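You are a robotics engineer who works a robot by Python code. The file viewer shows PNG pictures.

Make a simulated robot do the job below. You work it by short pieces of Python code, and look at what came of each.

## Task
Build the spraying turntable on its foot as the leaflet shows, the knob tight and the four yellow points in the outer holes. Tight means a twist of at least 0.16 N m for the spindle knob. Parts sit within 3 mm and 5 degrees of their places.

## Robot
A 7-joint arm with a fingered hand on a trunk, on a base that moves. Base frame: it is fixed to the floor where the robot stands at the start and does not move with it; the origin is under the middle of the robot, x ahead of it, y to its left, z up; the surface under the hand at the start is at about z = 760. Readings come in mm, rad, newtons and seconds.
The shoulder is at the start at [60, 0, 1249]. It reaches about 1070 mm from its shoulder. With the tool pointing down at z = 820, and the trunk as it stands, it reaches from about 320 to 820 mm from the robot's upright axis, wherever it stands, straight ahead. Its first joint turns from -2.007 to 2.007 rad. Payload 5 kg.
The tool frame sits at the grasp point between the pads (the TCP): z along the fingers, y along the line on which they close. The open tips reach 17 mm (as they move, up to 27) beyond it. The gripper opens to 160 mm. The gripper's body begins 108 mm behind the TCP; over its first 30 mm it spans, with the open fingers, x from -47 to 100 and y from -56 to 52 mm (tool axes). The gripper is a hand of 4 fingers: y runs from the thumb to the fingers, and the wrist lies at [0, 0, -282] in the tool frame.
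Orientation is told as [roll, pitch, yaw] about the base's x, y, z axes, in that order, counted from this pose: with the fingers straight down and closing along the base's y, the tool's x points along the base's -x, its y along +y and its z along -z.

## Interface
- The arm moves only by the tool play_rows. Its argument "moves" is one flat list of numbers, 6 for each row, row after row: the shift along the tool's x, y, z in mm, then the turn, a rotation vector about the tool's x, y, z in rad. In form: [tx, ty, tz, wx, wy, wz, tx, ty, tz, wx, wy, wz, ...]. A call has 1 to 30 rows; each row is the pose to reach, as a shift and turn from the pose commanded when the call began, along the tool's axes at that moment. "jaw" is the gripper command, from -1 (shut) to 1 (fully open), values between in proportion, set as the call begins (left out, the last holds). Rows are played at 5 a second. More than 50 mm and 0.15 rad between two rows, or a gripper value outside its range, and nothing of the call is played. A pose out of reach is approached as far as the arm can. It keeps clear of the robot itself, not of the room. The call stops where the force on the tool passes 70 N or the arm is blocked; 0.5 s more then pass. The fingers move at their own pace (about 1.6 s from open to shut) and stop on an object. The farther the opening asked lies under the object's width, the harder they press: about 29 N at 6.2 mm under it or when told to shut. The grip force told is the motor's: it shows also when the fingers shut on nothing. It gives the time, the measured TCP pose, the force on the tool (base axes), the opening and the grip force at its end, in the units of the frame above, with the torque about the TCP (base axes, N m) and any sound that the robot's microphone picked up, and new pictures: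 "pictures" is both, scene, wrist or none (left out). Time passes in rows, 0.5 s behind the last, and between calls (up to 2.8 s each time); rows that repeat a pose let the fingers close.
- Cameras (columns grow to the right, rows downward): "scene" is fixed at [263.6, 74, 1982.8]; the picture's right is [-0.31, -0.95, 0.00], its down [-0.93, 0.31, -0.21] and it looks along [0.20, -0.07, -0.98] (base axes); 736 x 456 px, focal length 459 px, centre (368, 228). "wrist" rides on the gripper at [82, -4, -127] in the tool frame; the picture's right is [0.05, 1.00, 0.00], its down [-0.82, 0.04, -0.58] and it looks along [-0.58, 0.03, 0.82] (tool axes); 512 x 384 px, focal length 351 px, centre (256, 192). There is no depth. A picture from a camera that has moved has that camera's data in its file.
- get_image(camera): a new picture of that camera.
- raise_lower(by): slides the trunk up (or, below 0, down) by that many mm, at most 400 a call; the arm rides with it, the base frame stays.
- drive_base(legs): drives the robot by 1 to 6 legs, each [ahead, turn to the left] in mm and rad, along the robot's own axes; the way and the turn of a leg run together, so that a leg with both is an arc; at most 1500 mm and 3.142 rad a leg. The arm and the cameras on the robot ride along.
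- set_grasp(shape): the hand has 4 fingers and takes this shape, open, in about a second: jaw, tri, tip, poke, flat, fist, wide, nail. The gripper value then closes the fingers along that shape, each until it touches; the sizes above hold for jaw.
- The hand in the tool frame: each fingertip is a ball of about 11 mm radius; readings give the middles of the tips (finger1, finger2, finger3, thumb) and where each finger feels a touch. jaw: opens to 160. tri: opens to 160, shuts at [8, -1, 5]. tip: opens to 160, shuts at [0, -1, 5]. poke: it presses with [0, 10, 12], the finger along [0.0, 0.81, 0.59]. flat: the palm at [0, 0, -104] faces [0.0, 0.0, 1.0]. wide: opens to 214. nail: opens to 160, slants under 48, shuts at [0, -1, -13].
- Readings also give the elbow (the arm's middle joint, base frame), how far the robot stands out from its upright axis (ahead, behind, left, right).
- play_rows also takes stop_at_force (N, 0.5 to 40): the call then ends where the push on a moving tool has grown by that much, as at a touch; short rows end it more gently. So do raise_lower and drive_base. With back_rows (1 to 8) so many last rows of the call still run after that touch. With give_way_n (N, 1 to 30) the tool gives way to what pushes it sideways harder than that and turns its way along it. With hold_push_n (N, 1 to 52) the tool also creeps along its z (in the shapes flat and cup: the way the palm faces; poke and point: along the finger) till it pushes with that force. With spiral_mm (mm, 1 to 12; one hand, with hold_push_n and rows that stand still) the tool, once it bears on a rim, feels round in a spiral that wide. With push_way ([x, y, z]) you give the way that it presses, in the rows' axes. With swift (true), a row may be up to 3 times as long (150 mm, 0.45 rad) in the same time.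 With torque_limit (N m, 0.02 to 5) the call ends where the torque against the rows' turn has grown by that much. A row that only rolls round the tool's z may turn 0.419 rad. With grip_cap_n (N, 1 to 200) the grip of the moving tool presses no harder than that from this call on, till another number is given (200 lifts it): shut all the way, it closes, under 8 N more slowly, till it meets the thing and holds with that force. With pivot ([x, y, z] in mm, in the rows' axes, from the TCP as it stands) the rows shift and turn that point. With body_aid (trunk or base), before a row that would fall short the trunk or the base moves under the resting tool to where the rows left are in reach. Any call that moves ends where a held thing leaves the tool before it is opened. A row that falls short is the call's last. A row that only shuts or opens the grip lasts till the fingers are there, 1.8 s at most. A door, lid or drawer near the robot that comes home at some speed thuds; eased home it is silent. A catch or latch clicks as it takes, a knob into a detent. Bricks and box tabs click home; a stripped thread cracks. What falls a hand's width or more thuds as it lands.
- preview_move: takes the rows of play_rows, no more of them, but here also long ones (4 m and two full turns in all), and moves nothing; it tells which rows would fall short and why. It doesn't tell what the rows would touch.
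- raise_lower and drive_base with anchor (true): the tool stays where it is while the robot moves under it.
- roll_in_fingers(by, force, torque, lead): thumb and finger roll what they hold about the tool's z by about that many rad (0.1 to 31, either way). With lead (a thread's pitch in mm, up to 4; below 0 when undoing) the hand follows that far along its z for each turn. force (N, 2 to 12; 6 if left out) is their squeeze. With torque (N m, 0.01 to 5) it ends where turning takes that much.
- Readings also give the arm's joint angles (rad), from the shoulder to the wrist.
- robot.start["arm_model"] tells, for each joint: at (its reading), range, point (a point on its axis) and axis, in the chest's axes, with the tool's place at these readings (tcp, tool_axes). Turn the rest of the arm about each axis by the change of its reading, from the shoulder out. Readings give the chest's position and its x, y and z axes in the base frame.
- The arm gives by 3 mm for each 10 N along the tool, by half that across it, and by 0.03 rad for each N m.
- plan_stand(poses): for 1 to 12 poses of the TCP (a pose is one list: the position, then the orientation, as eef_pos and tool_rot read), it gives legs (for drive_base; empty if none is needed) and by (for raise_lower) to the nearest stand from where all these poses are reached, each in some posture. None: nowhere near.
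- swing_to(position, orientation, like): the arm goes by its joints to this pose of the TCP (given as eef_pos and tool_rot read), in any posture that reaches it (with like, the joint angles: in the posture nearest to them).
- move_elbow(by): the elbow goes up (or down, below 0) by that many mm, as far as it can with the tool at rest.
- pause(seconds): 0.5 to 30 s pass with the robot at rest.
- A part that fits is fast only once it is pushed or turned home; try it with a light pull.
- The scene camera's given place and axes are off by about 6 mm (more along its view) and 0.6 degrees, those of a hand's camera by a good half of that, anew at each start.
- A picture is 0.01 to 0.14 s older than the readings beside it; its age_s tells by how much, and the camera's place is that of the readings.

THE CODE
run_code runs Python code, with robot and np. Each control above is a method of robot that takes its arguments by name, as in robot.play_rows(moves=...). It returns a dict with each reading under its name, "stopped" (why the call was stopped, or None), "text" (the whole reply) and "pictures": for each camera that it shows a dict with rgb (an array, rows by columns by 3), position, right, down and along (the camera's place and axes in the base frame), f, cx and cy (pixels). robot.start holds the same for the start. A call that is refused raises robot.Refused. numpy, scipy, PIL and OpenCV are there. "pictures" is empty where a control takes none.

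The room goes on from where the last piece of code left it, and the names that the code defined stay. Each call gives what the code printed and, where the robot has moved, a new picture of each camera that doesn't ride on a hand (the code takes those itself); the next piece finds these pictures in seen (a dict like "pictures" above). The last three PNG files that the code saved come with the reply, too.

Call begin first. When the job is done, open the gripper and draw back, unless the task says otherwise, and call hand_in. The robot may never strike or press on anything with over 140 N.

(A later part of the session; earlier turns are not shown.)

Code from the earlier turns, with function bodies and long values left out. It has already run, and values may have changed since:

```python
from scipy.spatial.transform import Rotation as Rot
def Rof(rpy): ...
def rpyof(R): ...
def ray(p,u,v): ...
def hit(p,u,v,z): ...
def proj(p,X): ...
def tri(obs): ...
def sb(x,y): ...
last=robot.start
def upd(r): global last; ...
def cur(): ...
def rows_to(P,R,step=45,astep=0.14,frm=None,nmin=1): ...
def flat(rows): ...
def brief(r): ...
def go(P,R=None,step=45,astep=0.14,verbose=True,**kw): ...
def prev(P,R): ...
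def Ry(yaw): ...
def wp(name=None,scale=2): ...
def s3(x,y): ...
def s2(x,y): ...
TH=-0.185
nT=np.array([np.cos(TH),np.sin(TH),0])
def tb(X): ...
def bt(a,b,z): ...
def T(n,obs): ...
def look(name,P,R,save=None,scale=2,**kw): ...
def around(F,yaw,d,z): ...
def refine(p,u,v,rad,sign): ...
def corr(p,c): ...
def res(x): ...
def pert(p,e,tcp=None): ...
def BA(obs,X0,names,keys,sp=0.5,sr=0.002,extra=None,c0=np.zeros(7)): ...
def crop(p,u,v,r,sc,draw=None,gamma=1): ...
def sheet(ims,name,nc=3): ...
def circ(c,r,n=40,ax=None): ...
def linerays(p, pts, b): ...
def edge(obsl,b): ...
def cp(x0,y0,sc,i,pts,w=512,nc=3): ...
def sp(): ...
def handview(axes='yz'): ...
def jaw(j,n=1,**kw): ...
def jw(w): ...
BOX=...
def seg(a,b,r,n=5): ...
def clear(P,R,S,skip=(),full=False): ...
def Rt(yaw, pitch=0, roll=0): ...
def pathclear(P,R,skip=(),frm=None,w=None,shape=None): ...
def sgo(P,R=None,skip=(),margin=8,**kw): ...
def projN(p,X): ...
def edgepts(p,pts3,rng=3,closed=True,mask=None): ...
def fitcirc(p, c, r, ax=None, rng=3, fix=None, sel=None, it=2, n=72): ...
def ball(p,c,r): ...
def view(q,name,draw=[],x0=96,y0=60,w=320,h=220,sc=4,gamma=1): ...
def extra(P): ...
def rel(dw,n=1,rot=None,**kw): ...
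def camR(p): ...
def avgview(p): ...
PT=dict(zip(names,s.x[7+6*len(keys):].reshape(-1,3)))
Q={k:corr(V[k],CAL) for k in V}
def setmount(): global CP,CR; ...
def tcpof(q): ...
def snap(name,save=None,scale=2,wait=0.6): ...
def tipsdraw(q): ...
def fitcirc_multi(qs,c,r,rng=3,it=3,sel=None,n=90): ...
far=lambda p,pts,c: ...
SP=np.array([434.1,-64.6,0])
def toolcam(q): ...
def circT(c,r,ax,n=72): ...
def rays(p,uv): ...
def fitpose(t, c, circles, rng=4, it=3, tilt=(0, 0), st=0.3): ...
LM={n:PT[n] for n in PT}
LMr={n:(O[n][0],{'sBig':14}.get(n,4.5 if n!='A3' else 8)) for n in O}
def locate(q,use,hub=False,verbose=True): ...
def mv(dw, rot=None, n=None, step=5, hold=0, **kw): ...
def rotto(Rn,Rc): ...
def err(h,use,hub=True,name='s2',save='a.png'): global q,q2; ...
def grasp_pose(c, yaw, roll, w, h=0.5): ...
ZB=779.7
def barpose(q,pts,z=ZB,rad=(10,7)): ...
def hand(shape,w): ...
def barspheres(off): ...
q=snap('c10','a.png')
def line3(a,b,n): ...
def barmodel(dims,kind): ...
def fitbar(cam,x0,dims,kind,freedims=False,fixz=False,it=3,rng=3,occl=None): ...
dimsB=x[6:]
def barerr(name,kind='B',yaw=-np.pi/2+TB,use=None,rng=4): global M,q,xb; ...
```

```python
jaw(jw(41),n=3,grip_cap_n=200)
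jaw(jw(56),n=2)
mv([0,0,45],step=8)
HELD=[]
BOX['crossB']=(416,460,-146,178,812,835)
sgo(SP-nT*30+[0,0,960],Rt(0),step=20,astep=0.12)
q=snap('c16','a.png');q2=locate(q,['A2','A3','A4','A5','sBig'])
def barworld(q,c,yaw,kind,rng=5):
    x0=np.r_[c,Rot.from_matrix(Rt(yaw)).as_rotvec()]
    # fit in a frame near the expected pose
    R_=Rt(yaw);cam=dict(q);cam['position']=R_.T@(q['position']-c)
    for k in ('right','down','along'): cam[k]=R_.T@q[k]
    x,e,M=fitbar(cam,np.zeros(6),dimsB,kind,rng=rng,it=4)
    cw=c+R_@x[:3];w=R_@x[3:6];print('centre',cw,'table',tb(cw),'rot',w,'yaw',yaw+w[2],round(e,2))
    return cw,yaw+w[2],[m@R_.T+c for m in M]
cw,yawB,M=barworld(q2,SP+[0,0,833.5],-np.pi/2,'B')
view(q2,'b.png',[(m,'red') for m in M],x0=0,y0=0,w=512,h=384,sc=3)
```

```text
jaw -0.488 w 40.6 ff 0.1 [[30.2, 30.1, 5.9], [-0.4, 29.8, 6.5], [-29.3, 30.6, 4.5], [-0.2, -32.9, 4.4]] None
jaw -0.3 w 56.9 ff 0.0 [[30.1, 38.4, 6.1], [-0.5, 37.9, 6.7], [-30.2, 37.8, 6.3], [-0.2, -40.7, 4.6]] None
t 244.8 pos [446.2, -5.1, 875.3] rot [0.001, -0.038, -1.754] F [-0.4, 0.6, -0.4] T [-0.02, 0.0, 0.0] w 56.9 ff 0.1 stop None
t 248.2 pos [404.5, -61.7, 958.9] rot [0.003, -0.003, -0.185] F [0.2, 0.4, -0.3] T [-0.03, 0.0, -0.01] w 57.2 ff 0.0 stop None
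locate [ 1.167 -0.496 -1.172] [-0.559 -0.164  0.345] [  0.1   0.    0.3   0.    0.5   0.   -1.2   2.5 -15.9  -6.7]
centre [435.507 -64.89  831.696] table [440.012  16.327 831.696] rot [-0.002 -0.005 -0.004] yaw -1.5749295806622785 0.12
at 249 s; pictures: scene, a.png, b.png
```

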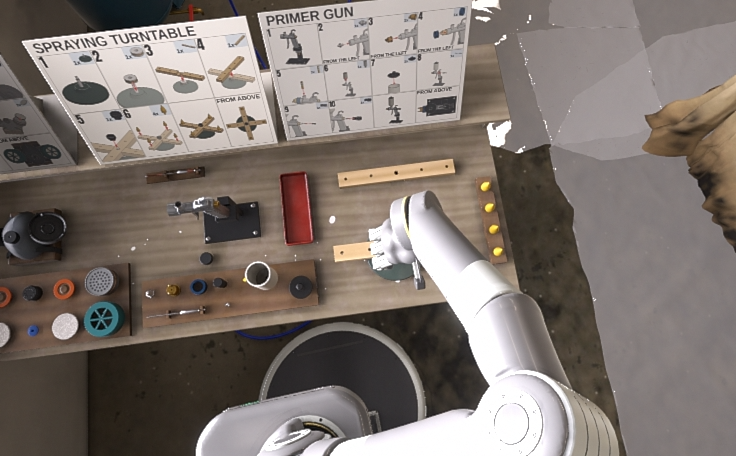

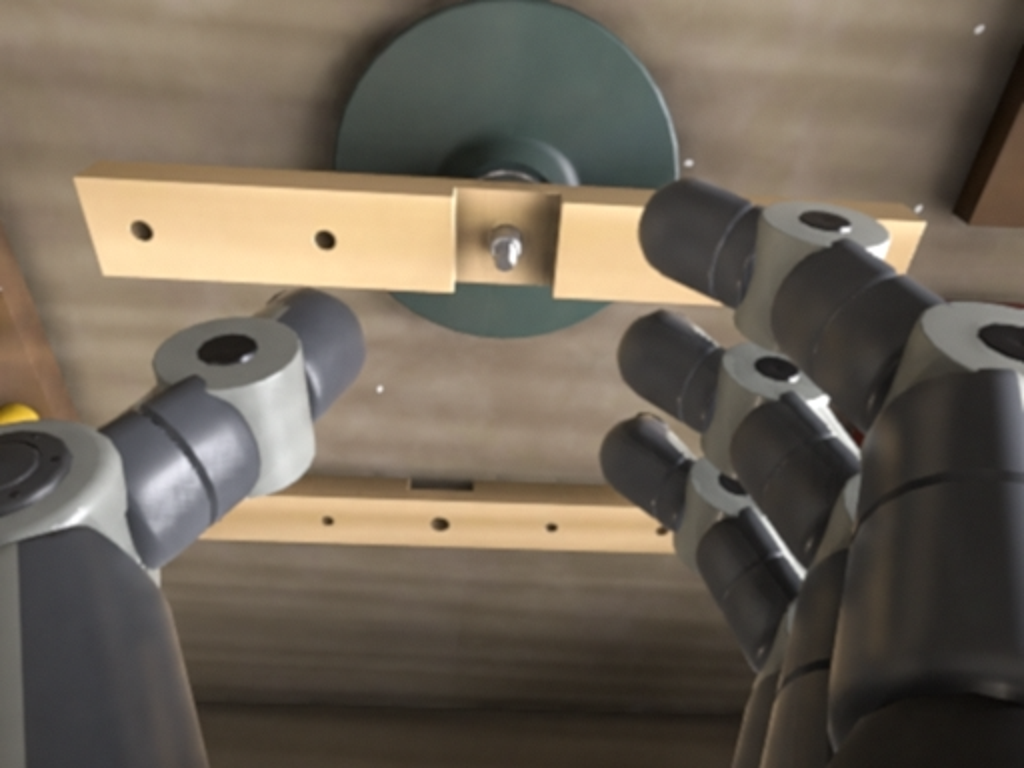

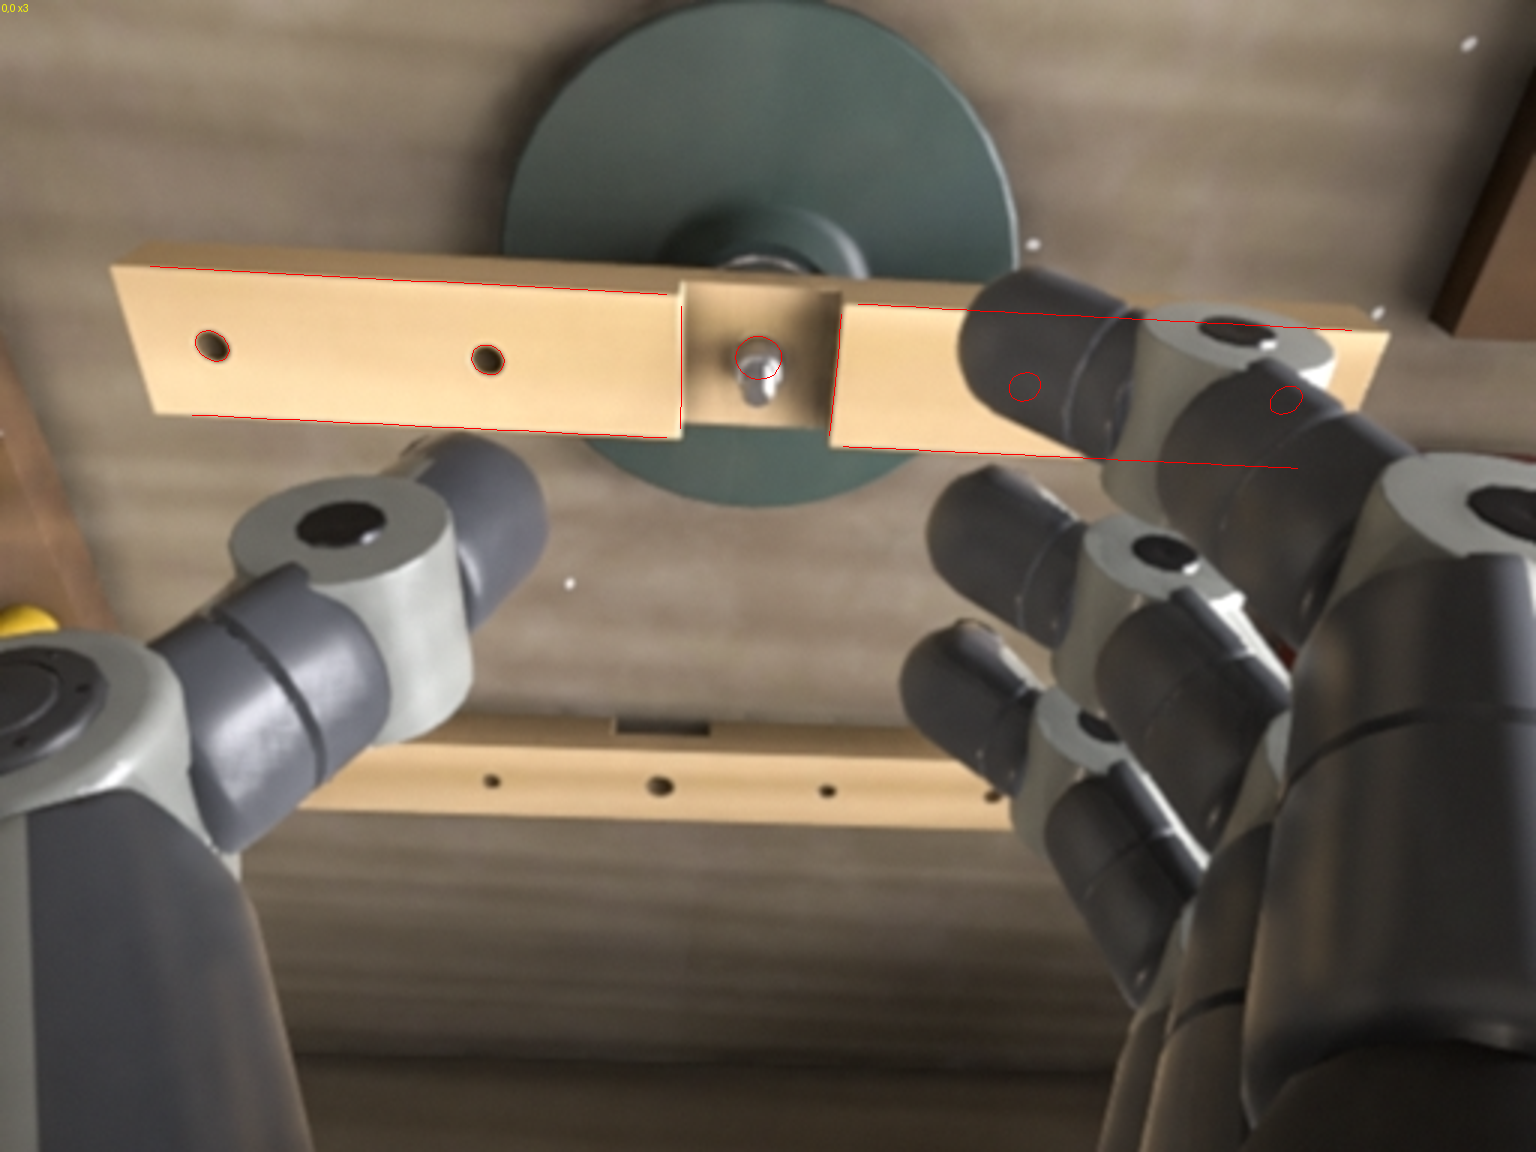

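```python
q2=locate(q,['A2','A3','A4','sA','sC','sF','sE'])
cw,yawB,M=barworld(q2,SP+[0,0,833.5],-np.pi/2,'B')
dA=(PT['A5']-PT['A1']);dA[2]=0;dA/=np.linalg.norm(dA);cA=PT['A3'].copy();yA=np.arctan2(-dA[0],dA[1])-TH;print(tb(cA),yA)
jaw(jw(52),n=2)
PgA,RgA=grasp_pose(cA+dA*10,yA-np.pi/2,-0.19,52)
print(clear(PgA,RgA,hand('jaw',52),skip=('barA',),full=True))
sgo(bt(560,-5,920),RgA,astep=0.12)
sgo(bt(610,-5,845),RgA,step=25)
go(PgA+[0,0,32]-nT*6,RgA,step=12,stop_at_force=5)
q=snap('d0','a.png');P,R=tcpof(q);print(tb(P),tb(PgA))
q2=locate(q,['A2','A3','A4']);print(tb(tcpof(q2)[0]))
```

```text
locate [-0.078  0.188  0.251] [-0.022  0.002  0.199] [-0.   0.  -0.  -0.  -0.  -0.1  0.   0.   0.1  0.1 -0.  -0.1  0.  -0. ]
centre [434.235 -64.143 833.114] table [438.624  16.828 833.114] rot [-0.001 -0.005 -0.004] yaw -1.5749481300869064 0.16
[650.386 -14.549 779.576] 0.008794988290382888
jaw -0.35 w 51.9 ff 0.1 [[29.7, 36.4, 6.2], [-0.2, 36.3, 6.7], [-30.6, 36.9, 5.5], [-0.6, -38.1, 3.8]] None
({'shelf': 10.3, 'leaflet': 37.7, 'crossB': 88.8, 'tray': 166.6, 'board1': 239.7}, 2.7)
t 253.0 pos [548.5, -106.6, 921.9] rot [0.188, 0.003, -1.749] F [-0.4, -0.4, 0.3] T [-0.02, 0.02, 0.0] w 52.1 ff 0.0 stop None
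t 254.2 pos [600.7, -116.5, 844.4] rot [0.187, 0.001, -1.746] F [-0.2, -0.4, 0.0] T [0.01, 0.01, -0.04] w 52.1 ff 0.1 stop None
t 256.4 pos [630.2, -123.4, 817.8] rot [0.19, -0.005, -1.745] F [0.9, -0.7, -0.3] T [0.02, 0.01, 0.0] w 52.1 ff 0.1 stop None
[642.76   -6.712 817.857] [650.041  -4.551 786.977]
locate [ 0.087 -0.965  0.272] [ 0.331 -0.072 -1.705] [-0.2 -0.3 -0.3  2.9  1.7 -0.1]
[643.026  -7.639 818.13 ]
at 257 s; pictures: scene, a.png
```

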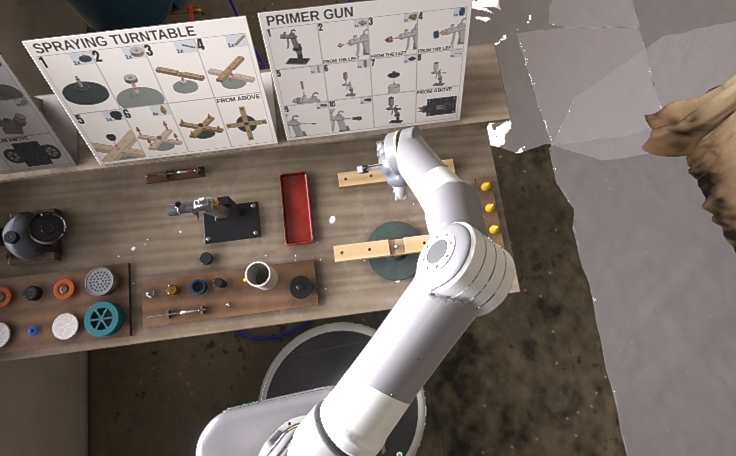

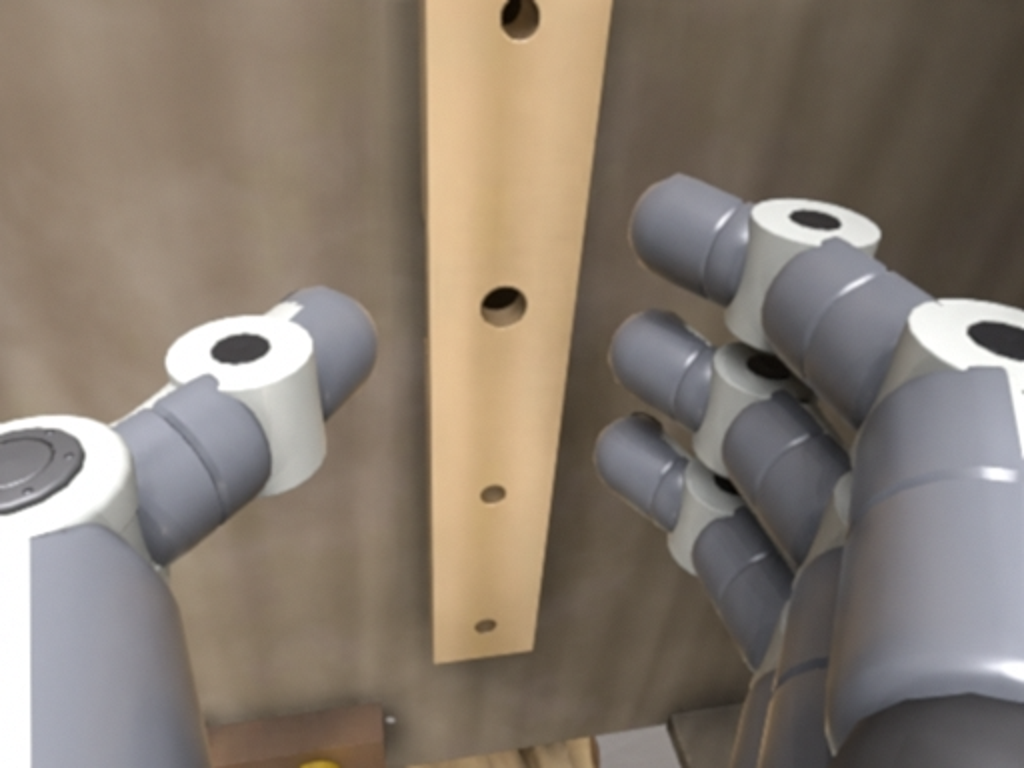

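```python
mv(bt(6.0,0,-12),step=4,stop_at_force=3)
r=mv(bt(0,0,-22),step=1.5,stop_at_force=2)
assert cur()[0][2]<791
r=jaw(jw(24),n=5,grip_cap_n=9);print(r.get('touch'),r['contact_force'])
mv(bt(-45,0,0.5),step=5)
jaw(jw(52),n=2,grip_cap_n=200)
mv([0,0,32],step=8)
q=snap('d1','a.png');P,R=tcpof(q);print(tb(P))
cw,yawA,M=barworld(q,cA-nT*45,yA-np.pi/2,'A',rng=7)
view(q,'b.png',[(m,'red') for m in M],x0=0,y0=0,w=512,h=384,sc=2)
```

```text
t 258.1 pos [635.9, -126.8, 806.2] rot [0.19, -0.003, -1.745] F [-1.2, -0.6, -0.3] T [0.0, 0.03, 0.0] w 52.1 ff 0.1 stop None
t 261.9 pos [637.6, -124.8, 785.7] rot [0.19, -0.003, -1.745] F [-0.4, 1.2, 1.3] T [0.01, -0.02, -0.01] w 52.1 ff 0.2 stop stopped in row 15: the force on the tool changed by as much as was asked; the commanded pose now lies on the row's line, as far along as the tool got
    touch: [-, -, -, [5.4, -42.1, 18.1]]
jaw -0.7 w 36.1 ff 9.2 [[29.8, 27.6, 5.8], [-0.3, 27.1, 6.2], [-29.7, 26.9, 6.5], [-0.2, -28.4, 2.5]] None
[[30.3, 20.7, 11.2], [0.4, 20.0, 10.7], [-29.9, 19.8, 11.6], [0.1, -19.3, 5.9]] [-1.0, 0.4, 1.1]
t 265.8 pos [594.4, -116.7, 792.8] rot [0.204, -0.004, -1.744] F [3.1, -0.1, 9.2] T [0.01, -0.26, 0.04] w 30.2 ff 9.2 stop None
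    touch: [[27.8, 23.4, 15.8], [-2.5, 23.6, 17.3], [-32.4, 23.7, 16.7], [0.4, -15.7, 8.9]]
jaw -0.35 w 53.0 ff 0.0 [[29.8, 37.1, 6.3], [-0.1, 37.3, 6.5], [-30.1, 36.0, 5.9], [-0.3, -38.9, 4.1]] None
t 268.7 pos [594.0, -116.9, 819.0] rot [0.195, -0.004, -1.744] F [-0.1, 0.2, 0.5] T [-0.01, -0.01, -0.02] w 53.1 ff 0.0 stop None
[605.595  -6.337 818.876]
centre [ 592.352 -114.94   794.951] table [603.387  -4.018 794.951] rot [-0.051 -0.607 -0.004] yaw -1.566138239542814 1.15
at 269 s; pictures: scene, a.png, b.png
```

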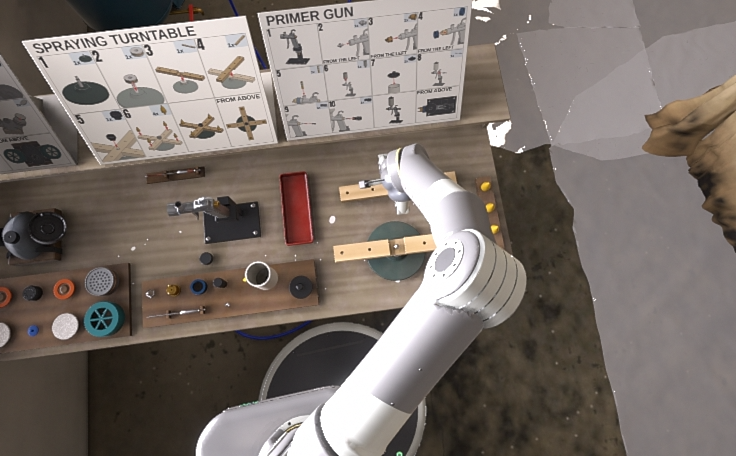

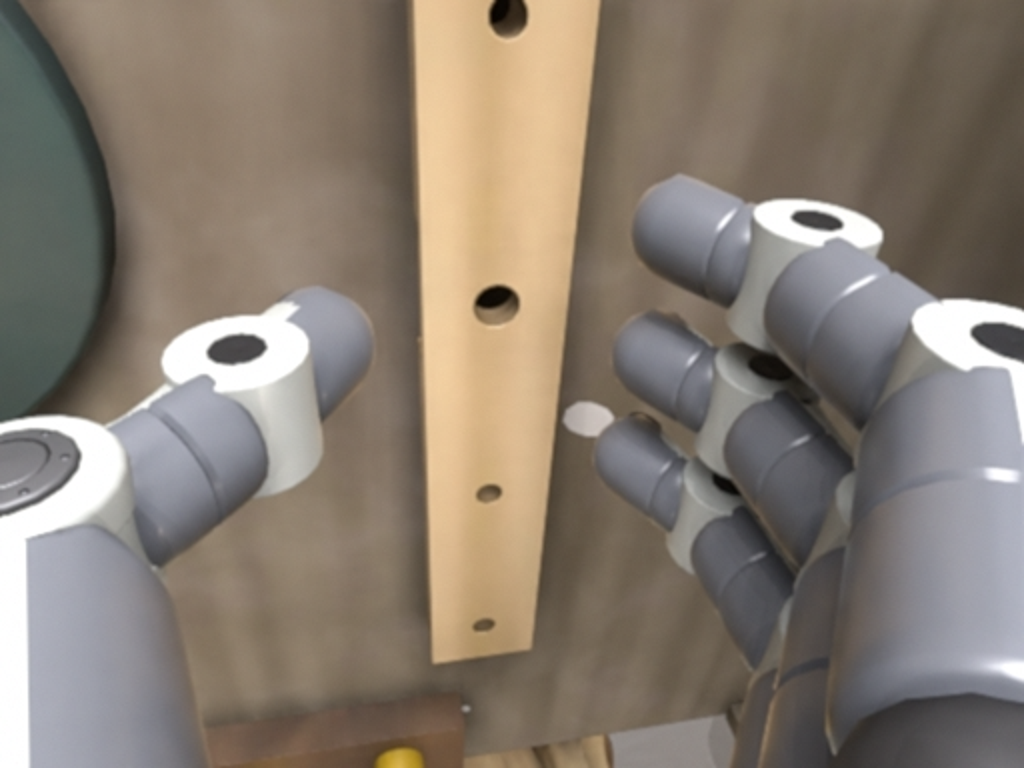

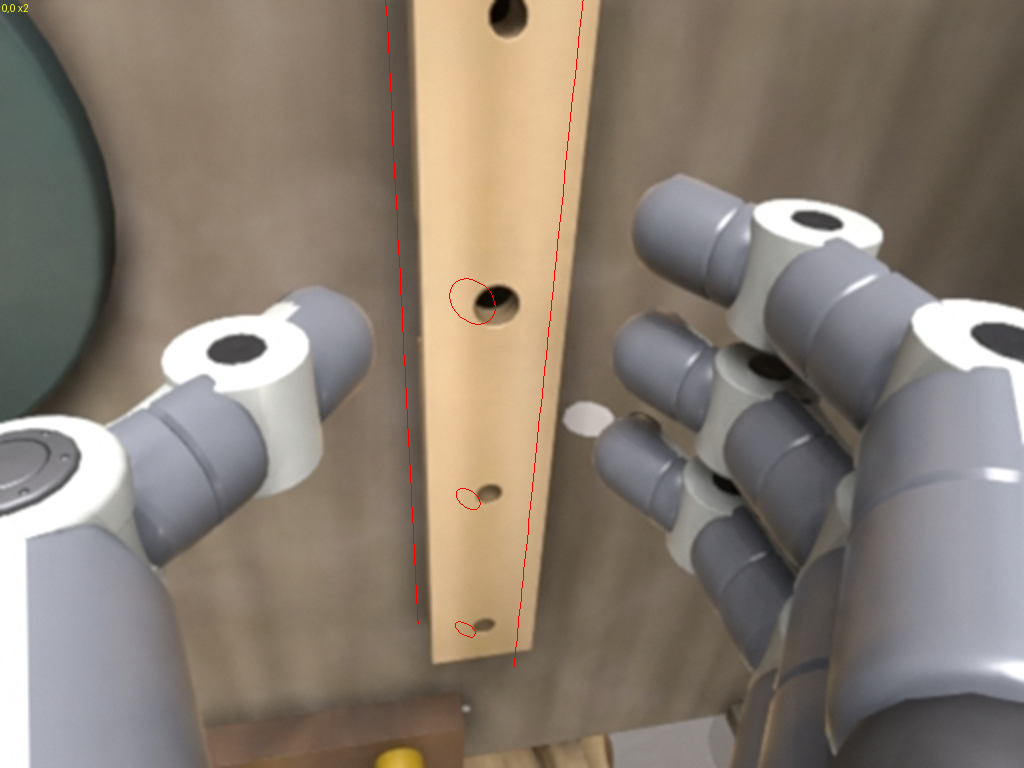

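```python
X3=hit(q,*s2(496,305),ZB);X1=hit(q,*s2(484,625),ZB);d=(X3-X1)/np.linalg.norm(X3-X1);print(tb(X3),np.linalg.norm(X3-X1))
cw,yawA,M=barworld(q,X3,np.arctan2(-d[0],d[1])-TH-np.pi/2,'A',rng=3)
c=cw.copy();d=Rt(yawA)[:,0]
del BOX['barA']
P1,R1=grasp_pose(c+d*66,yawA,0,52)
print(tb(P1),clear(P1,R1,hand('jaw',52),full=True),clear(P1+[0,0,100],R1,hand('jaw',52),full=True))
sgo(P1+[0,0,30],R1,step=15,astep=0.07)
q=snap('d2');P,R=tcpof(q);print(tb(P),rpyof(R)-rpyof(R1))
cw,yawA,M=barworld(q,c,yawA,'A',rng=4);print(R.T@(cw-P))
view(q,'b.png',[(m,'red') for m in M],x0=0,y0=0,w=512,h=384,sc=2)
```

```text
[612.388 -13.644 779.7  ] 139.82575824720246
centre [ 599.532 -126.544  779.161] table [612.579 -14.103 779.161] rot [ 0.     0.002 -0.002] yaw -1.5549779308512701 0.1
[612.235  51.9   779.   ] ({'shelf': 23.3, 'leaflet': 39.8, 'crossB': 59.4, 'tray': 122.3, 'board1': 185.6}, 2.0) ({'shelf': 9.7, 'leaflet': 23.4, 'crossB': 96.9, 'tray': 154.1, 'board1': 218.5}, 102.0)
t 270.5 pos [610.8, -60.9, 810.0] rot [-0.004, -0.005, -1.746] F [1.1, -0.3, 0.6] T [0.0, -0.01, 0.0] w 53.4 ff 0.1 stop None
[612.449  51.799 810.242] [-0.003 -0.003 -0.004]
centre [ 599.715 -126.444  780.006] table [612.741 -13.971 780.006] rot [-0.001 -0.007 -0.   ] yaw -1.5550195751889078 0.1
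[-65.676  -0.419  30.437]
at 271 s; pictures: scene, b.png
```

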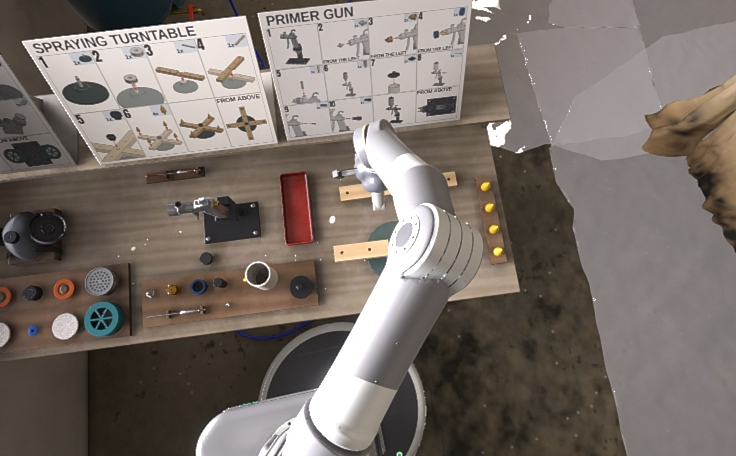

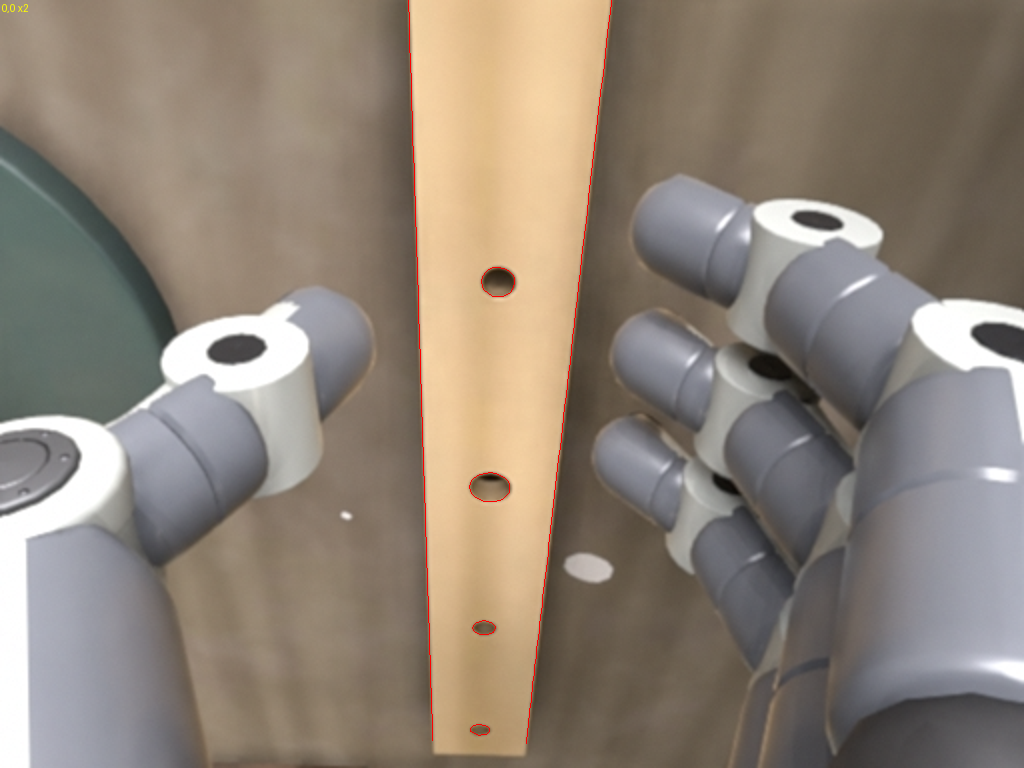

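```python
mv(R[:,0]*1.2+R[:,1]*0.2+[0,0,-23],step=6)
mv([0,0,-12],step=1.2,stop_at_force=2)
assert cur()[0][2]<782
mv([0,0,0.7],n=1)
r=jaw(jw(20),n=7,grip_cap_n=30);print(r.get('touch'),r['contact_force'])
mv([0,0,16],step=4)
HELD=[barspheres(67)]
P,R=cur()
r=sgo(bt(585,52,840),R,step=15,margin=5)
r=sgo(bt(560,52,900),R,step=20)
assert r['finger_force']>10
Pn=SP-nT*67+[0,0,900]
r=sgo(bt(450,50,905),Rt(-np.pi/2+0.3),step=25,astep=0.07)
r=sgo(Pn,Rt(0),step=20,astep=0.08)
q=snap('d3','a.png');print(last['text'])
```

```text
t 272.2 pos [610.4, -59.9, 786.2] rot [-0.002, -0.003, -1.744] F [0.4, 0.4, -0.1] T [0.02, 0.0, 0.03] w 53.4 ff 0.0 stop None
t 274.6 pos [611.0, -59.5, 779.5] rot [0.0, -0.004, -1.743] F [-0.1, 0.9, 0.2] T [0.0, -0.03, -0.02] w 53.3 ff 0.0 stop stopped in row 10: the force on the tool changed by as much as was asked; the commanded pose now lies on the row's line, as far along as the tool got
    touch: [-, [4.8, 35.8, 18.2], -, -]
t 275.0 pos [609.9, -59.6, 778.0] rot [-0.002, -0.004, -1.743] F [-1.0, 0.6, 0.5] T [-0.01, 0.02, -0.02] w 53.3 ff 0.0 stop None
jaw -0.75 w 36.2 ff 29.0 [[29.9, 27.8, 5.4], [0.3, 28.2, 5.8], [-29.8, 27.8, 6.2], [-0.2, -28.4, 2.9]] None
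[[29.5, 20.2, 6.2], [-0.4, 19.6, 7.1], [-30.4, 21.3, 5.9], [0.1, -20.3, 3.0]] [0.8, -0.3, 0.7]
t 278.5 pos [609.2, -60.0, 794.5] rot [-0.002, 0.0, -1.743] F [-0.2, -0.5, -1.6] T [0.09, -0.03, 0.01] w 35.9 ff 28.7 stop None
    touch: [[30.2, 19.7, 5.8], [0.6, 19.1, 5.9], [-30.3, 20.0, 5.7], [0.4, -19.9, 3.0]]
t 279.8 pos [585.1, -55.0, 839.9] rot [0.0, 0.0, -1.743] F [0.4, -0.6, -0.9] T [0.11, 0.03, 0.01] w 35.9 ff 28.9 stop None
t 281.0 pos [559.7, -51.7, 900.6] rot [0.0, 0.0, -1.743] F [-1.3, -0.4, -1.5] T [0.12, -0.03, -0.02] w 35.9 ff 28.9 stop None
t 282.5 pos [452.0, -35.9, 905.8] rot [-0.007, -0.004, -1.454] F [0.5, -0.5, -2.2] T [0.14, 0.02, 0.0] w 36.4 ff 29.2 stop None
t 286.2 pos [368.6, -51.1, 899.9] rot [0.004, -0.003, -0.189] F [0.0, 0.1, -2.4] T [0.04, 0.09, 0.04] w 36.4 ff 28.9 stop None
time_s: 286.8
eef_pos: [368.4, -50.9, 900.2]
tool_rot: [0.004, -0.001, -0.191]
contact_force: [-0.2, 0.0, -0.2]
mean force: [0.2, 0.15, -1.54]
torque: [0.04, 0.11, 0.01]
grip_width: 36.4
finger_force: 28.7
shape: jaw
fingertips: [[30.1, 27.2, 6.2], [0.3, 28.2, 5.8], [-30.6, 27.5, 6.4], [-0.2, -28.4, 2.9]]
touch: [[29.8, 18.2, 5.4], [0.2, 20.7, 5.4], [-30.1, 20.1, 6.7], [0.4, -20.2, 4.0]]
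joint angles: [1.382, 0.791, 0.763, 2.258, -1.314, 0.654, -1.361]
elbow: [139.2, -59.4, 1507.2]
trunk travel left (down, up): [-862.0, 128.0]
robot x, y, heading: [29.2, 240.0, -0.1]
stands out: [429.0, 302.0, 345.0, 365.0]
chest position: [28.0, 237.2, 1253.3]
chest axes: [[0.9947, -0.103, 0.0], [0.103, 0.9947, 0.0001], [0.0, -0.0001, 1.0]]
at 287 s; pictures: scene, a.png
```

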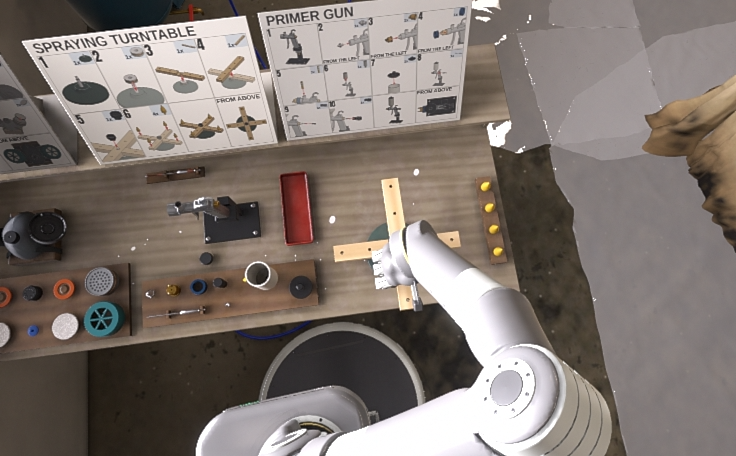

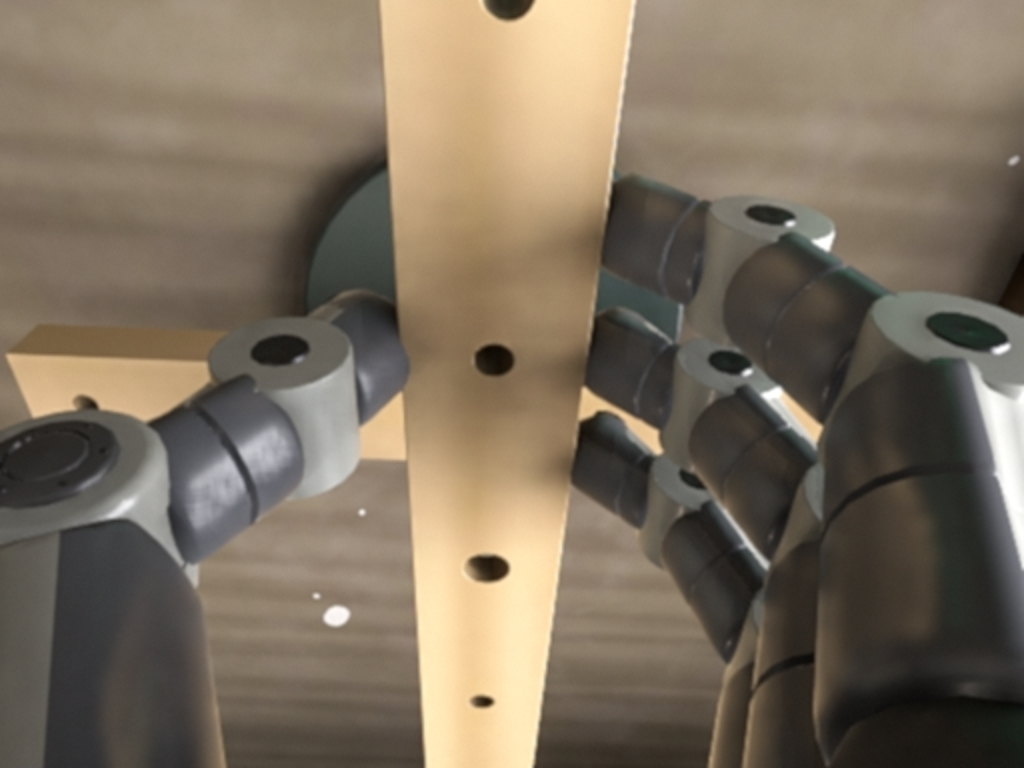

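```python
xb=np.array([-67,-1,1.5,0,0.03,0])
yawT=yawB+np.pi/2
e,w,pv=barerr('d4','A',yawT,use=['sA','sF'],rng=5)
view(toolcam(q),'a.png',[(m,'red') for m in M],x0=0,y0=0,w=512,h=384,sc=2)
w[:2]=Rt(0)[:2,1]*(w@Rt(0)[:,1])+Rt(0)[:2,0]*(w@Rt(0)[:,0])*0.5
mv([-e[0],-e[1],851-e[2]],rot=w,step=8,pivot=pv)
e,w,pv=barerr('d5','A',yawT,use=['sA','sF'])
RB=Rt(yawB);cBw=SP+[0,0,833.3]
view(q,'b.png',[(m@RB.T+cBw,'red') for m in barmodel(dimsB,'B')],x0=0,y0=0,w=512,h=384,sc=3)
```

```text
locate [0.229 0.41  0.571] [ 0.271 -0.048 -0.188] [-0. -0.  0.  0.]
inhand [-68.505  -0.542   1.582   0.007   0.032  -0.006] 0.12 hole bottom err [  0.379   0.339 888.878] rot needed [-0.003 -0.031 -0.006]
t 288.7 pos [368.5, -50.4, 861.4] rot [0.003, -0.029, -0.191] F [0.5, 0.5, -1.1] T [0.04, 0.08, -0.01] w 36.4 ff 28.9 stop None
    touch: [[30.1, 19.4, 6.1], [0.6, 19.8, 7.3], [-30.1, 20.2, 6.2], [-0.2, -20.5, 4.0]]
Traceback (most recent call last):
  File "code63", line 8, in <module>
    e,w,pv=barerr('d5','A',yawT,use=['sA','sF'])
           ~~~~~~^^^^^^^^^^^^^^^^^^^^^^^^^^^^^^^
  File "code54", line 9, in barerr
    qq=locate(q,use) if use else q
       ~~~~~~^^^^^^^
  File "code34", line 37, in locate
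    u,v=proj(q,LM[n]);uu,vv=refine(q,u,v,LMr[n][1],LMr[n][0]);ob.append((LM[n],np.array([uu,vv])))
                            ~~~~~~^^^^^^^^^^^^^^^^^^^^^^^^^^^
  File "code10", line 9, in refine
    s=g[y0:y1,x0:x1]*sign; yy,xx=np.mgrid[y0:y1,x0:x1]
                                 ~~~~~~~~^^^^^^^^^^^^^
ValueError: negative dimensions are not allowed
at 289 s; pictures: scene, a.png
```

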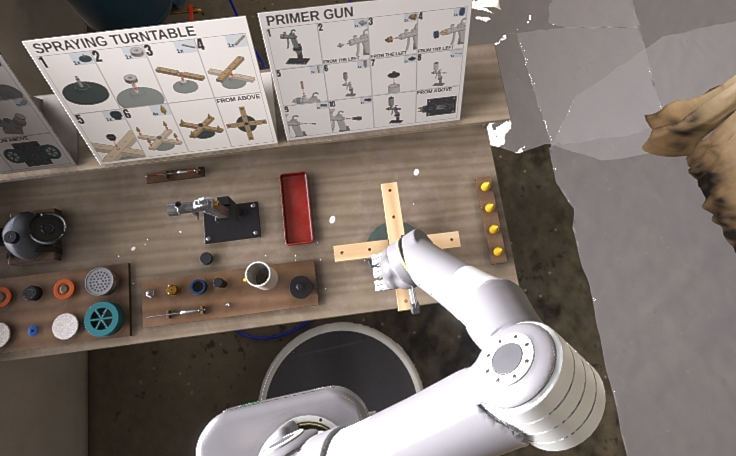

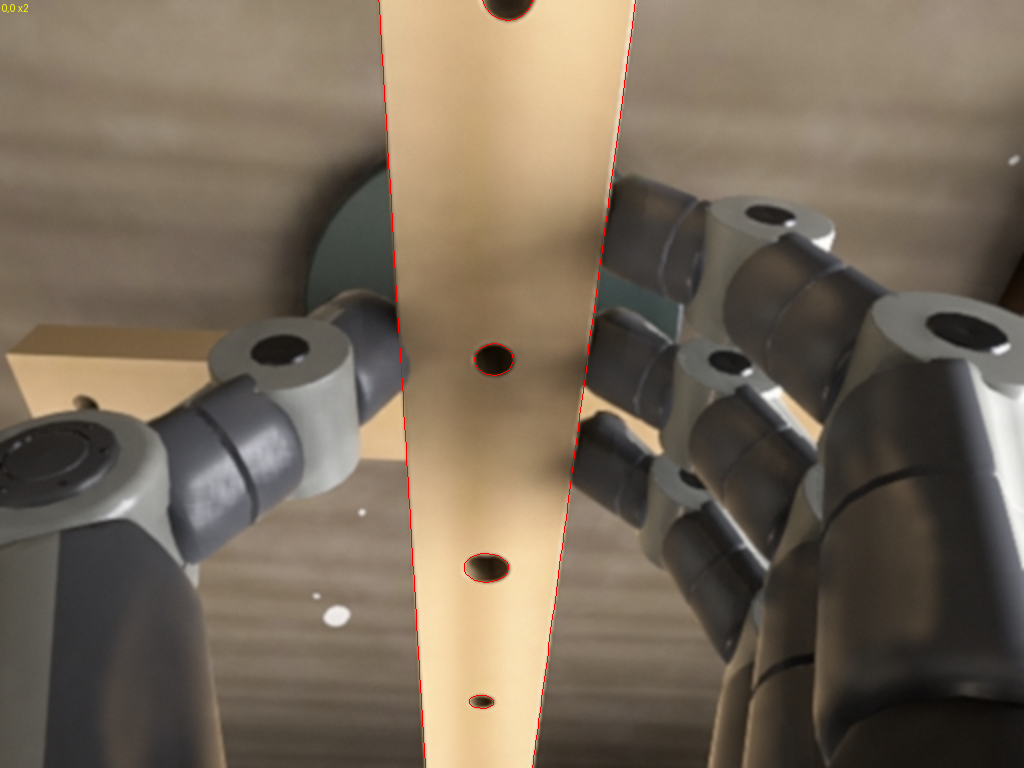

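```python
q4=locate(Q['d4'],['sA','sF'])
for n,pt,rad in [('sH',(336,616),9),('sI',(316,596),3)]:
    LM[n]=hit(q4,*refine(q4,*s2(*pt),rad,1),760.1);LMr[n]=(1,rad+1);print(tb(LM[n]))
for n in ['A1','A2','A3','A4','A5','B1','B4','B5']: LM.pop(n)
_locate=locate
def locate(q,use,hub=False,verbose=True):
    ok=[n for n in use if 12<proj(q,LM[n])[0]<500 and 12<proj(q,LM[n])[1]<372]
    return _locate(q,ok,hub,verbose) if ok else q
e,w,pv=barerr('d5','A',yawT,use=['sA','sH'])
RB=Rt(yawB);cBw=SP+[0,0,833.3]
view(locate(q,['sA','sH']),'b.png',[(m@RB.T+cBw,'red') for m in barmodel(dimsB,'B')],x0=0,y0=100,w=400,h=284,sc=4)
```

```text
locate [0.229 0.41  0.571] [ 0.271 -0.048 -0.188] [-0. -0.  0.  0.]
[651.199 -72.176 760.1  ]
[632.869 -82.391 760.1  ]
locate [-0.531 -0.08  -0.536] [0.053 0.181 0.019] [-0.1 -0.1  0.1  0. ]
inhand [-68.53   -0.58    1.662   0.001   0.032  -0.006] 0.11 hole bottom err [  1.031   0.576 851.261] rot needed [-0.002 -0.003 -0.004]
locate [-0.531 -0.08  -0.536] [0.053 0.181 0.019] [-0.1 -0.1  0.1  0. ]
at 290 s; pictures: scene, b.png
```

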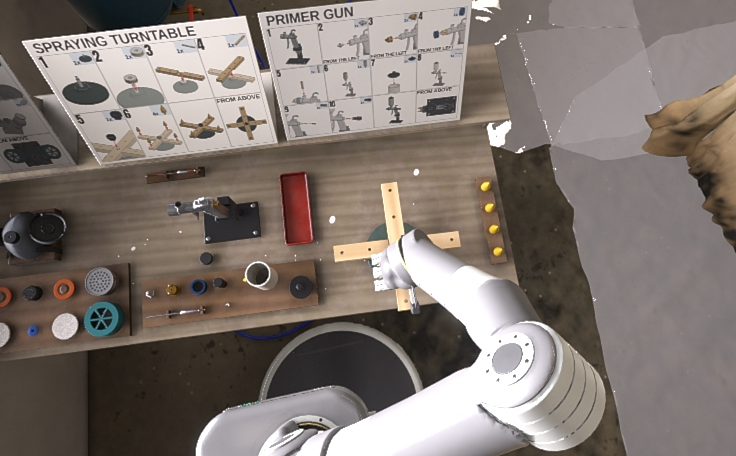

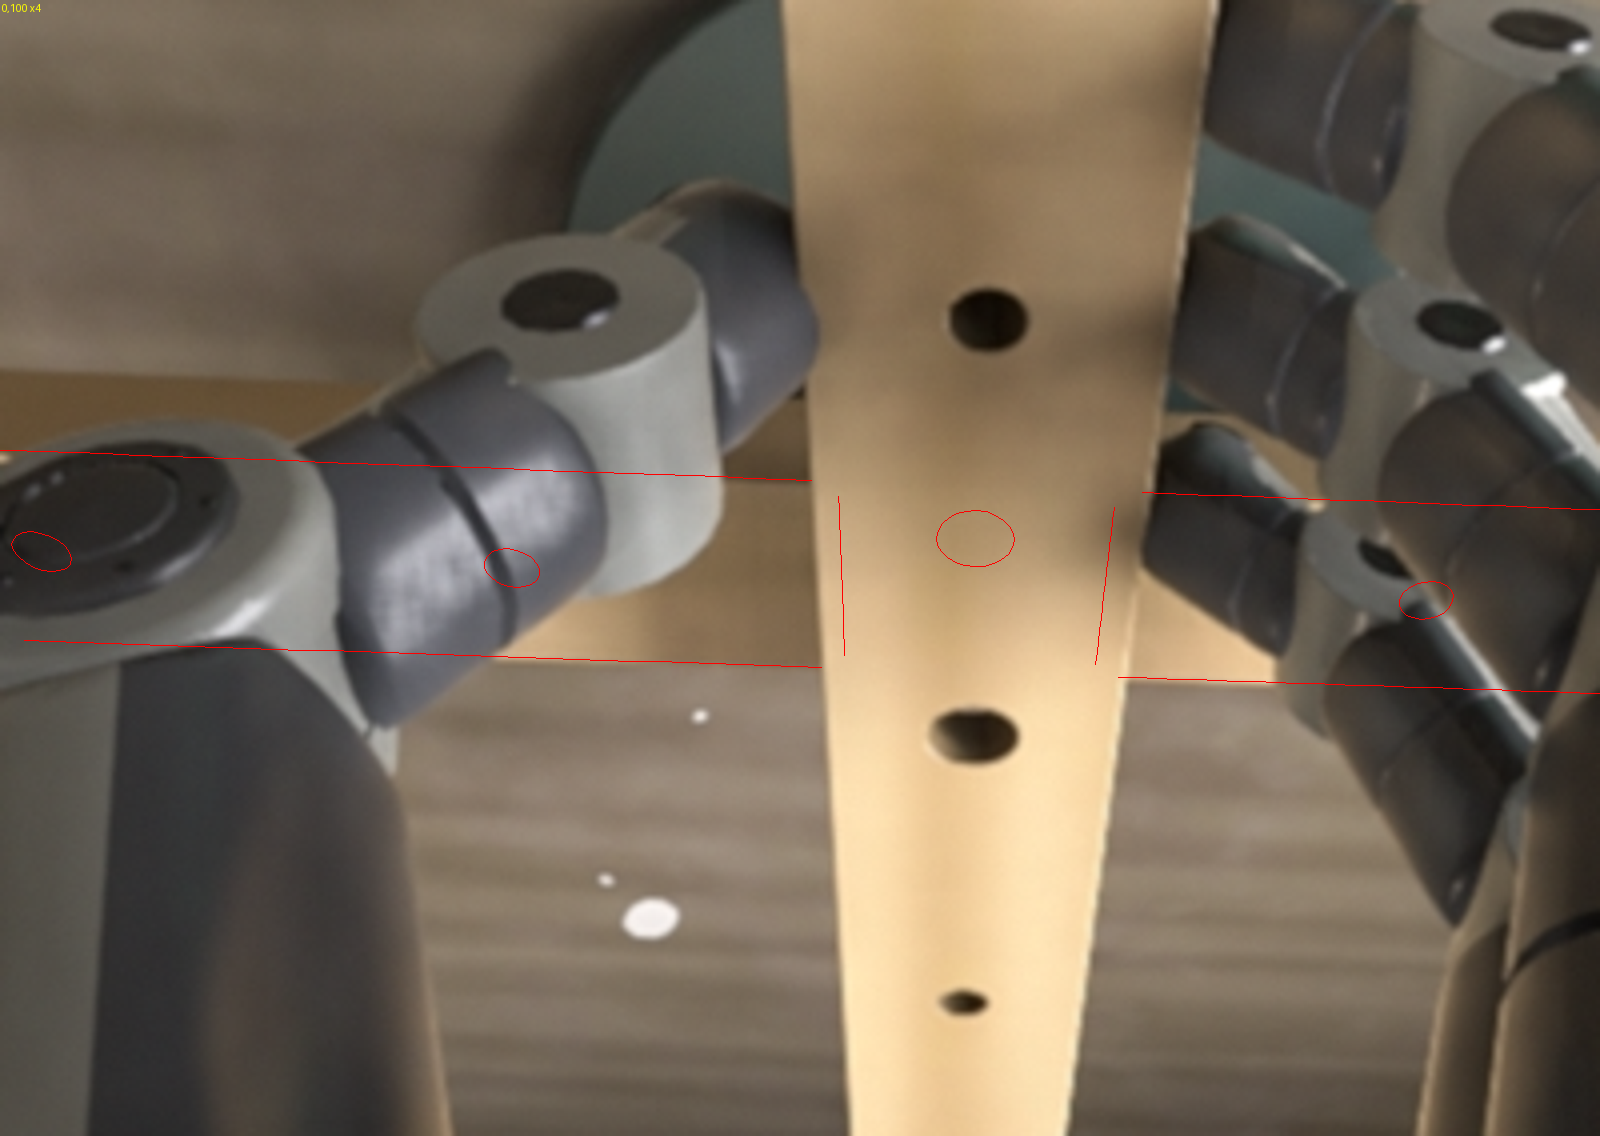

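```python
mv([-e[0],-e[1],-4],rot=[0,0,w[2]],n=2,pivot=pv,hold=1)
e,w,pv=barerr('d6','A',yawT,use=['sA','sH'])
mv([-e[0]*0.8,-e[1]*0.8,0],rot=[0,0,w[2]*0.8],n=1,pivot=pv,hold=1)
mv([0,0,-12],step=0.8,stop_at_force=2.5)
e,w,pv=barerr('d7','A',yawT,use=['sA','sH'])
view(q,'a.png',[(circ(SP+[0,0,846],4),'red')],x0=183,y0=230,w=120,h=90,sc=10)
```

```text
t 290.3 pos [368.1, -50.9, 855.7] rot [0.003, -0.029, -0.193] F [0.2, 0.1, -1.5] T [0.02, 0.11, 0.0] w 36.4 ff 29.3 stop None
    touch: [[29.9, 18.9, 6.0], [-0.1, 19.7, 5.8], [-30.9, 19.5, 6.3], [0.2, -19.9, 3.4]]
locate [-0.021 -0.261  0.085] [-0.048 -0.009  0.085] [-0.1 -0.   0.1  0. ]
inhand [-68.523  -0.585   1.662   0.003   0.033  -0.006] 0.1 hole bottom err [ -0.467  -0.01  846.153] rot needed [-0.    -0.003 -0.003]
t 291.6 pos [368.5, -50.6, 856.1] rot [0.003, -0.028, -0.197] F [-0.3, -0.1, -1.4] T [0.01, 0.06, -0.02] w 36.4 ff 29.0 stop None
    touch: [[29.9, 18.6, 5.9], [0.3, 20.1, 5.3], [-30.1, 20.5, 6.2], [0.5, -20.0, 4.6]]
t 294.9 pos [367.2, -53.0, 844.0] rot [0.003, -0.028, -0.195] F [-0.3, -0.3, -1.7] T [0.03, 0.12, -0.03] w 35.8 ff 28.8 stop None
    touch: [[30.1, 18.6, 6.4], [-0.4, 18.9, 6.1], [-30.7, 19.0, 5.9], [-0.4, -21.4, 3.6]]
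locate [ 0.036  0.966 -0.366] [0.148 0.102 0.262] [ 0.  -0.   0.1 -0. ]
inhand [-68.477  -1.43    1.506  -0.014   0.029  -0.006] 0.14 hole bottom err [  0.013  -1.584 834.2  ] rot needed [-0.015  0.004  0.002]
at 295 s; pictures: scene, a.png
```

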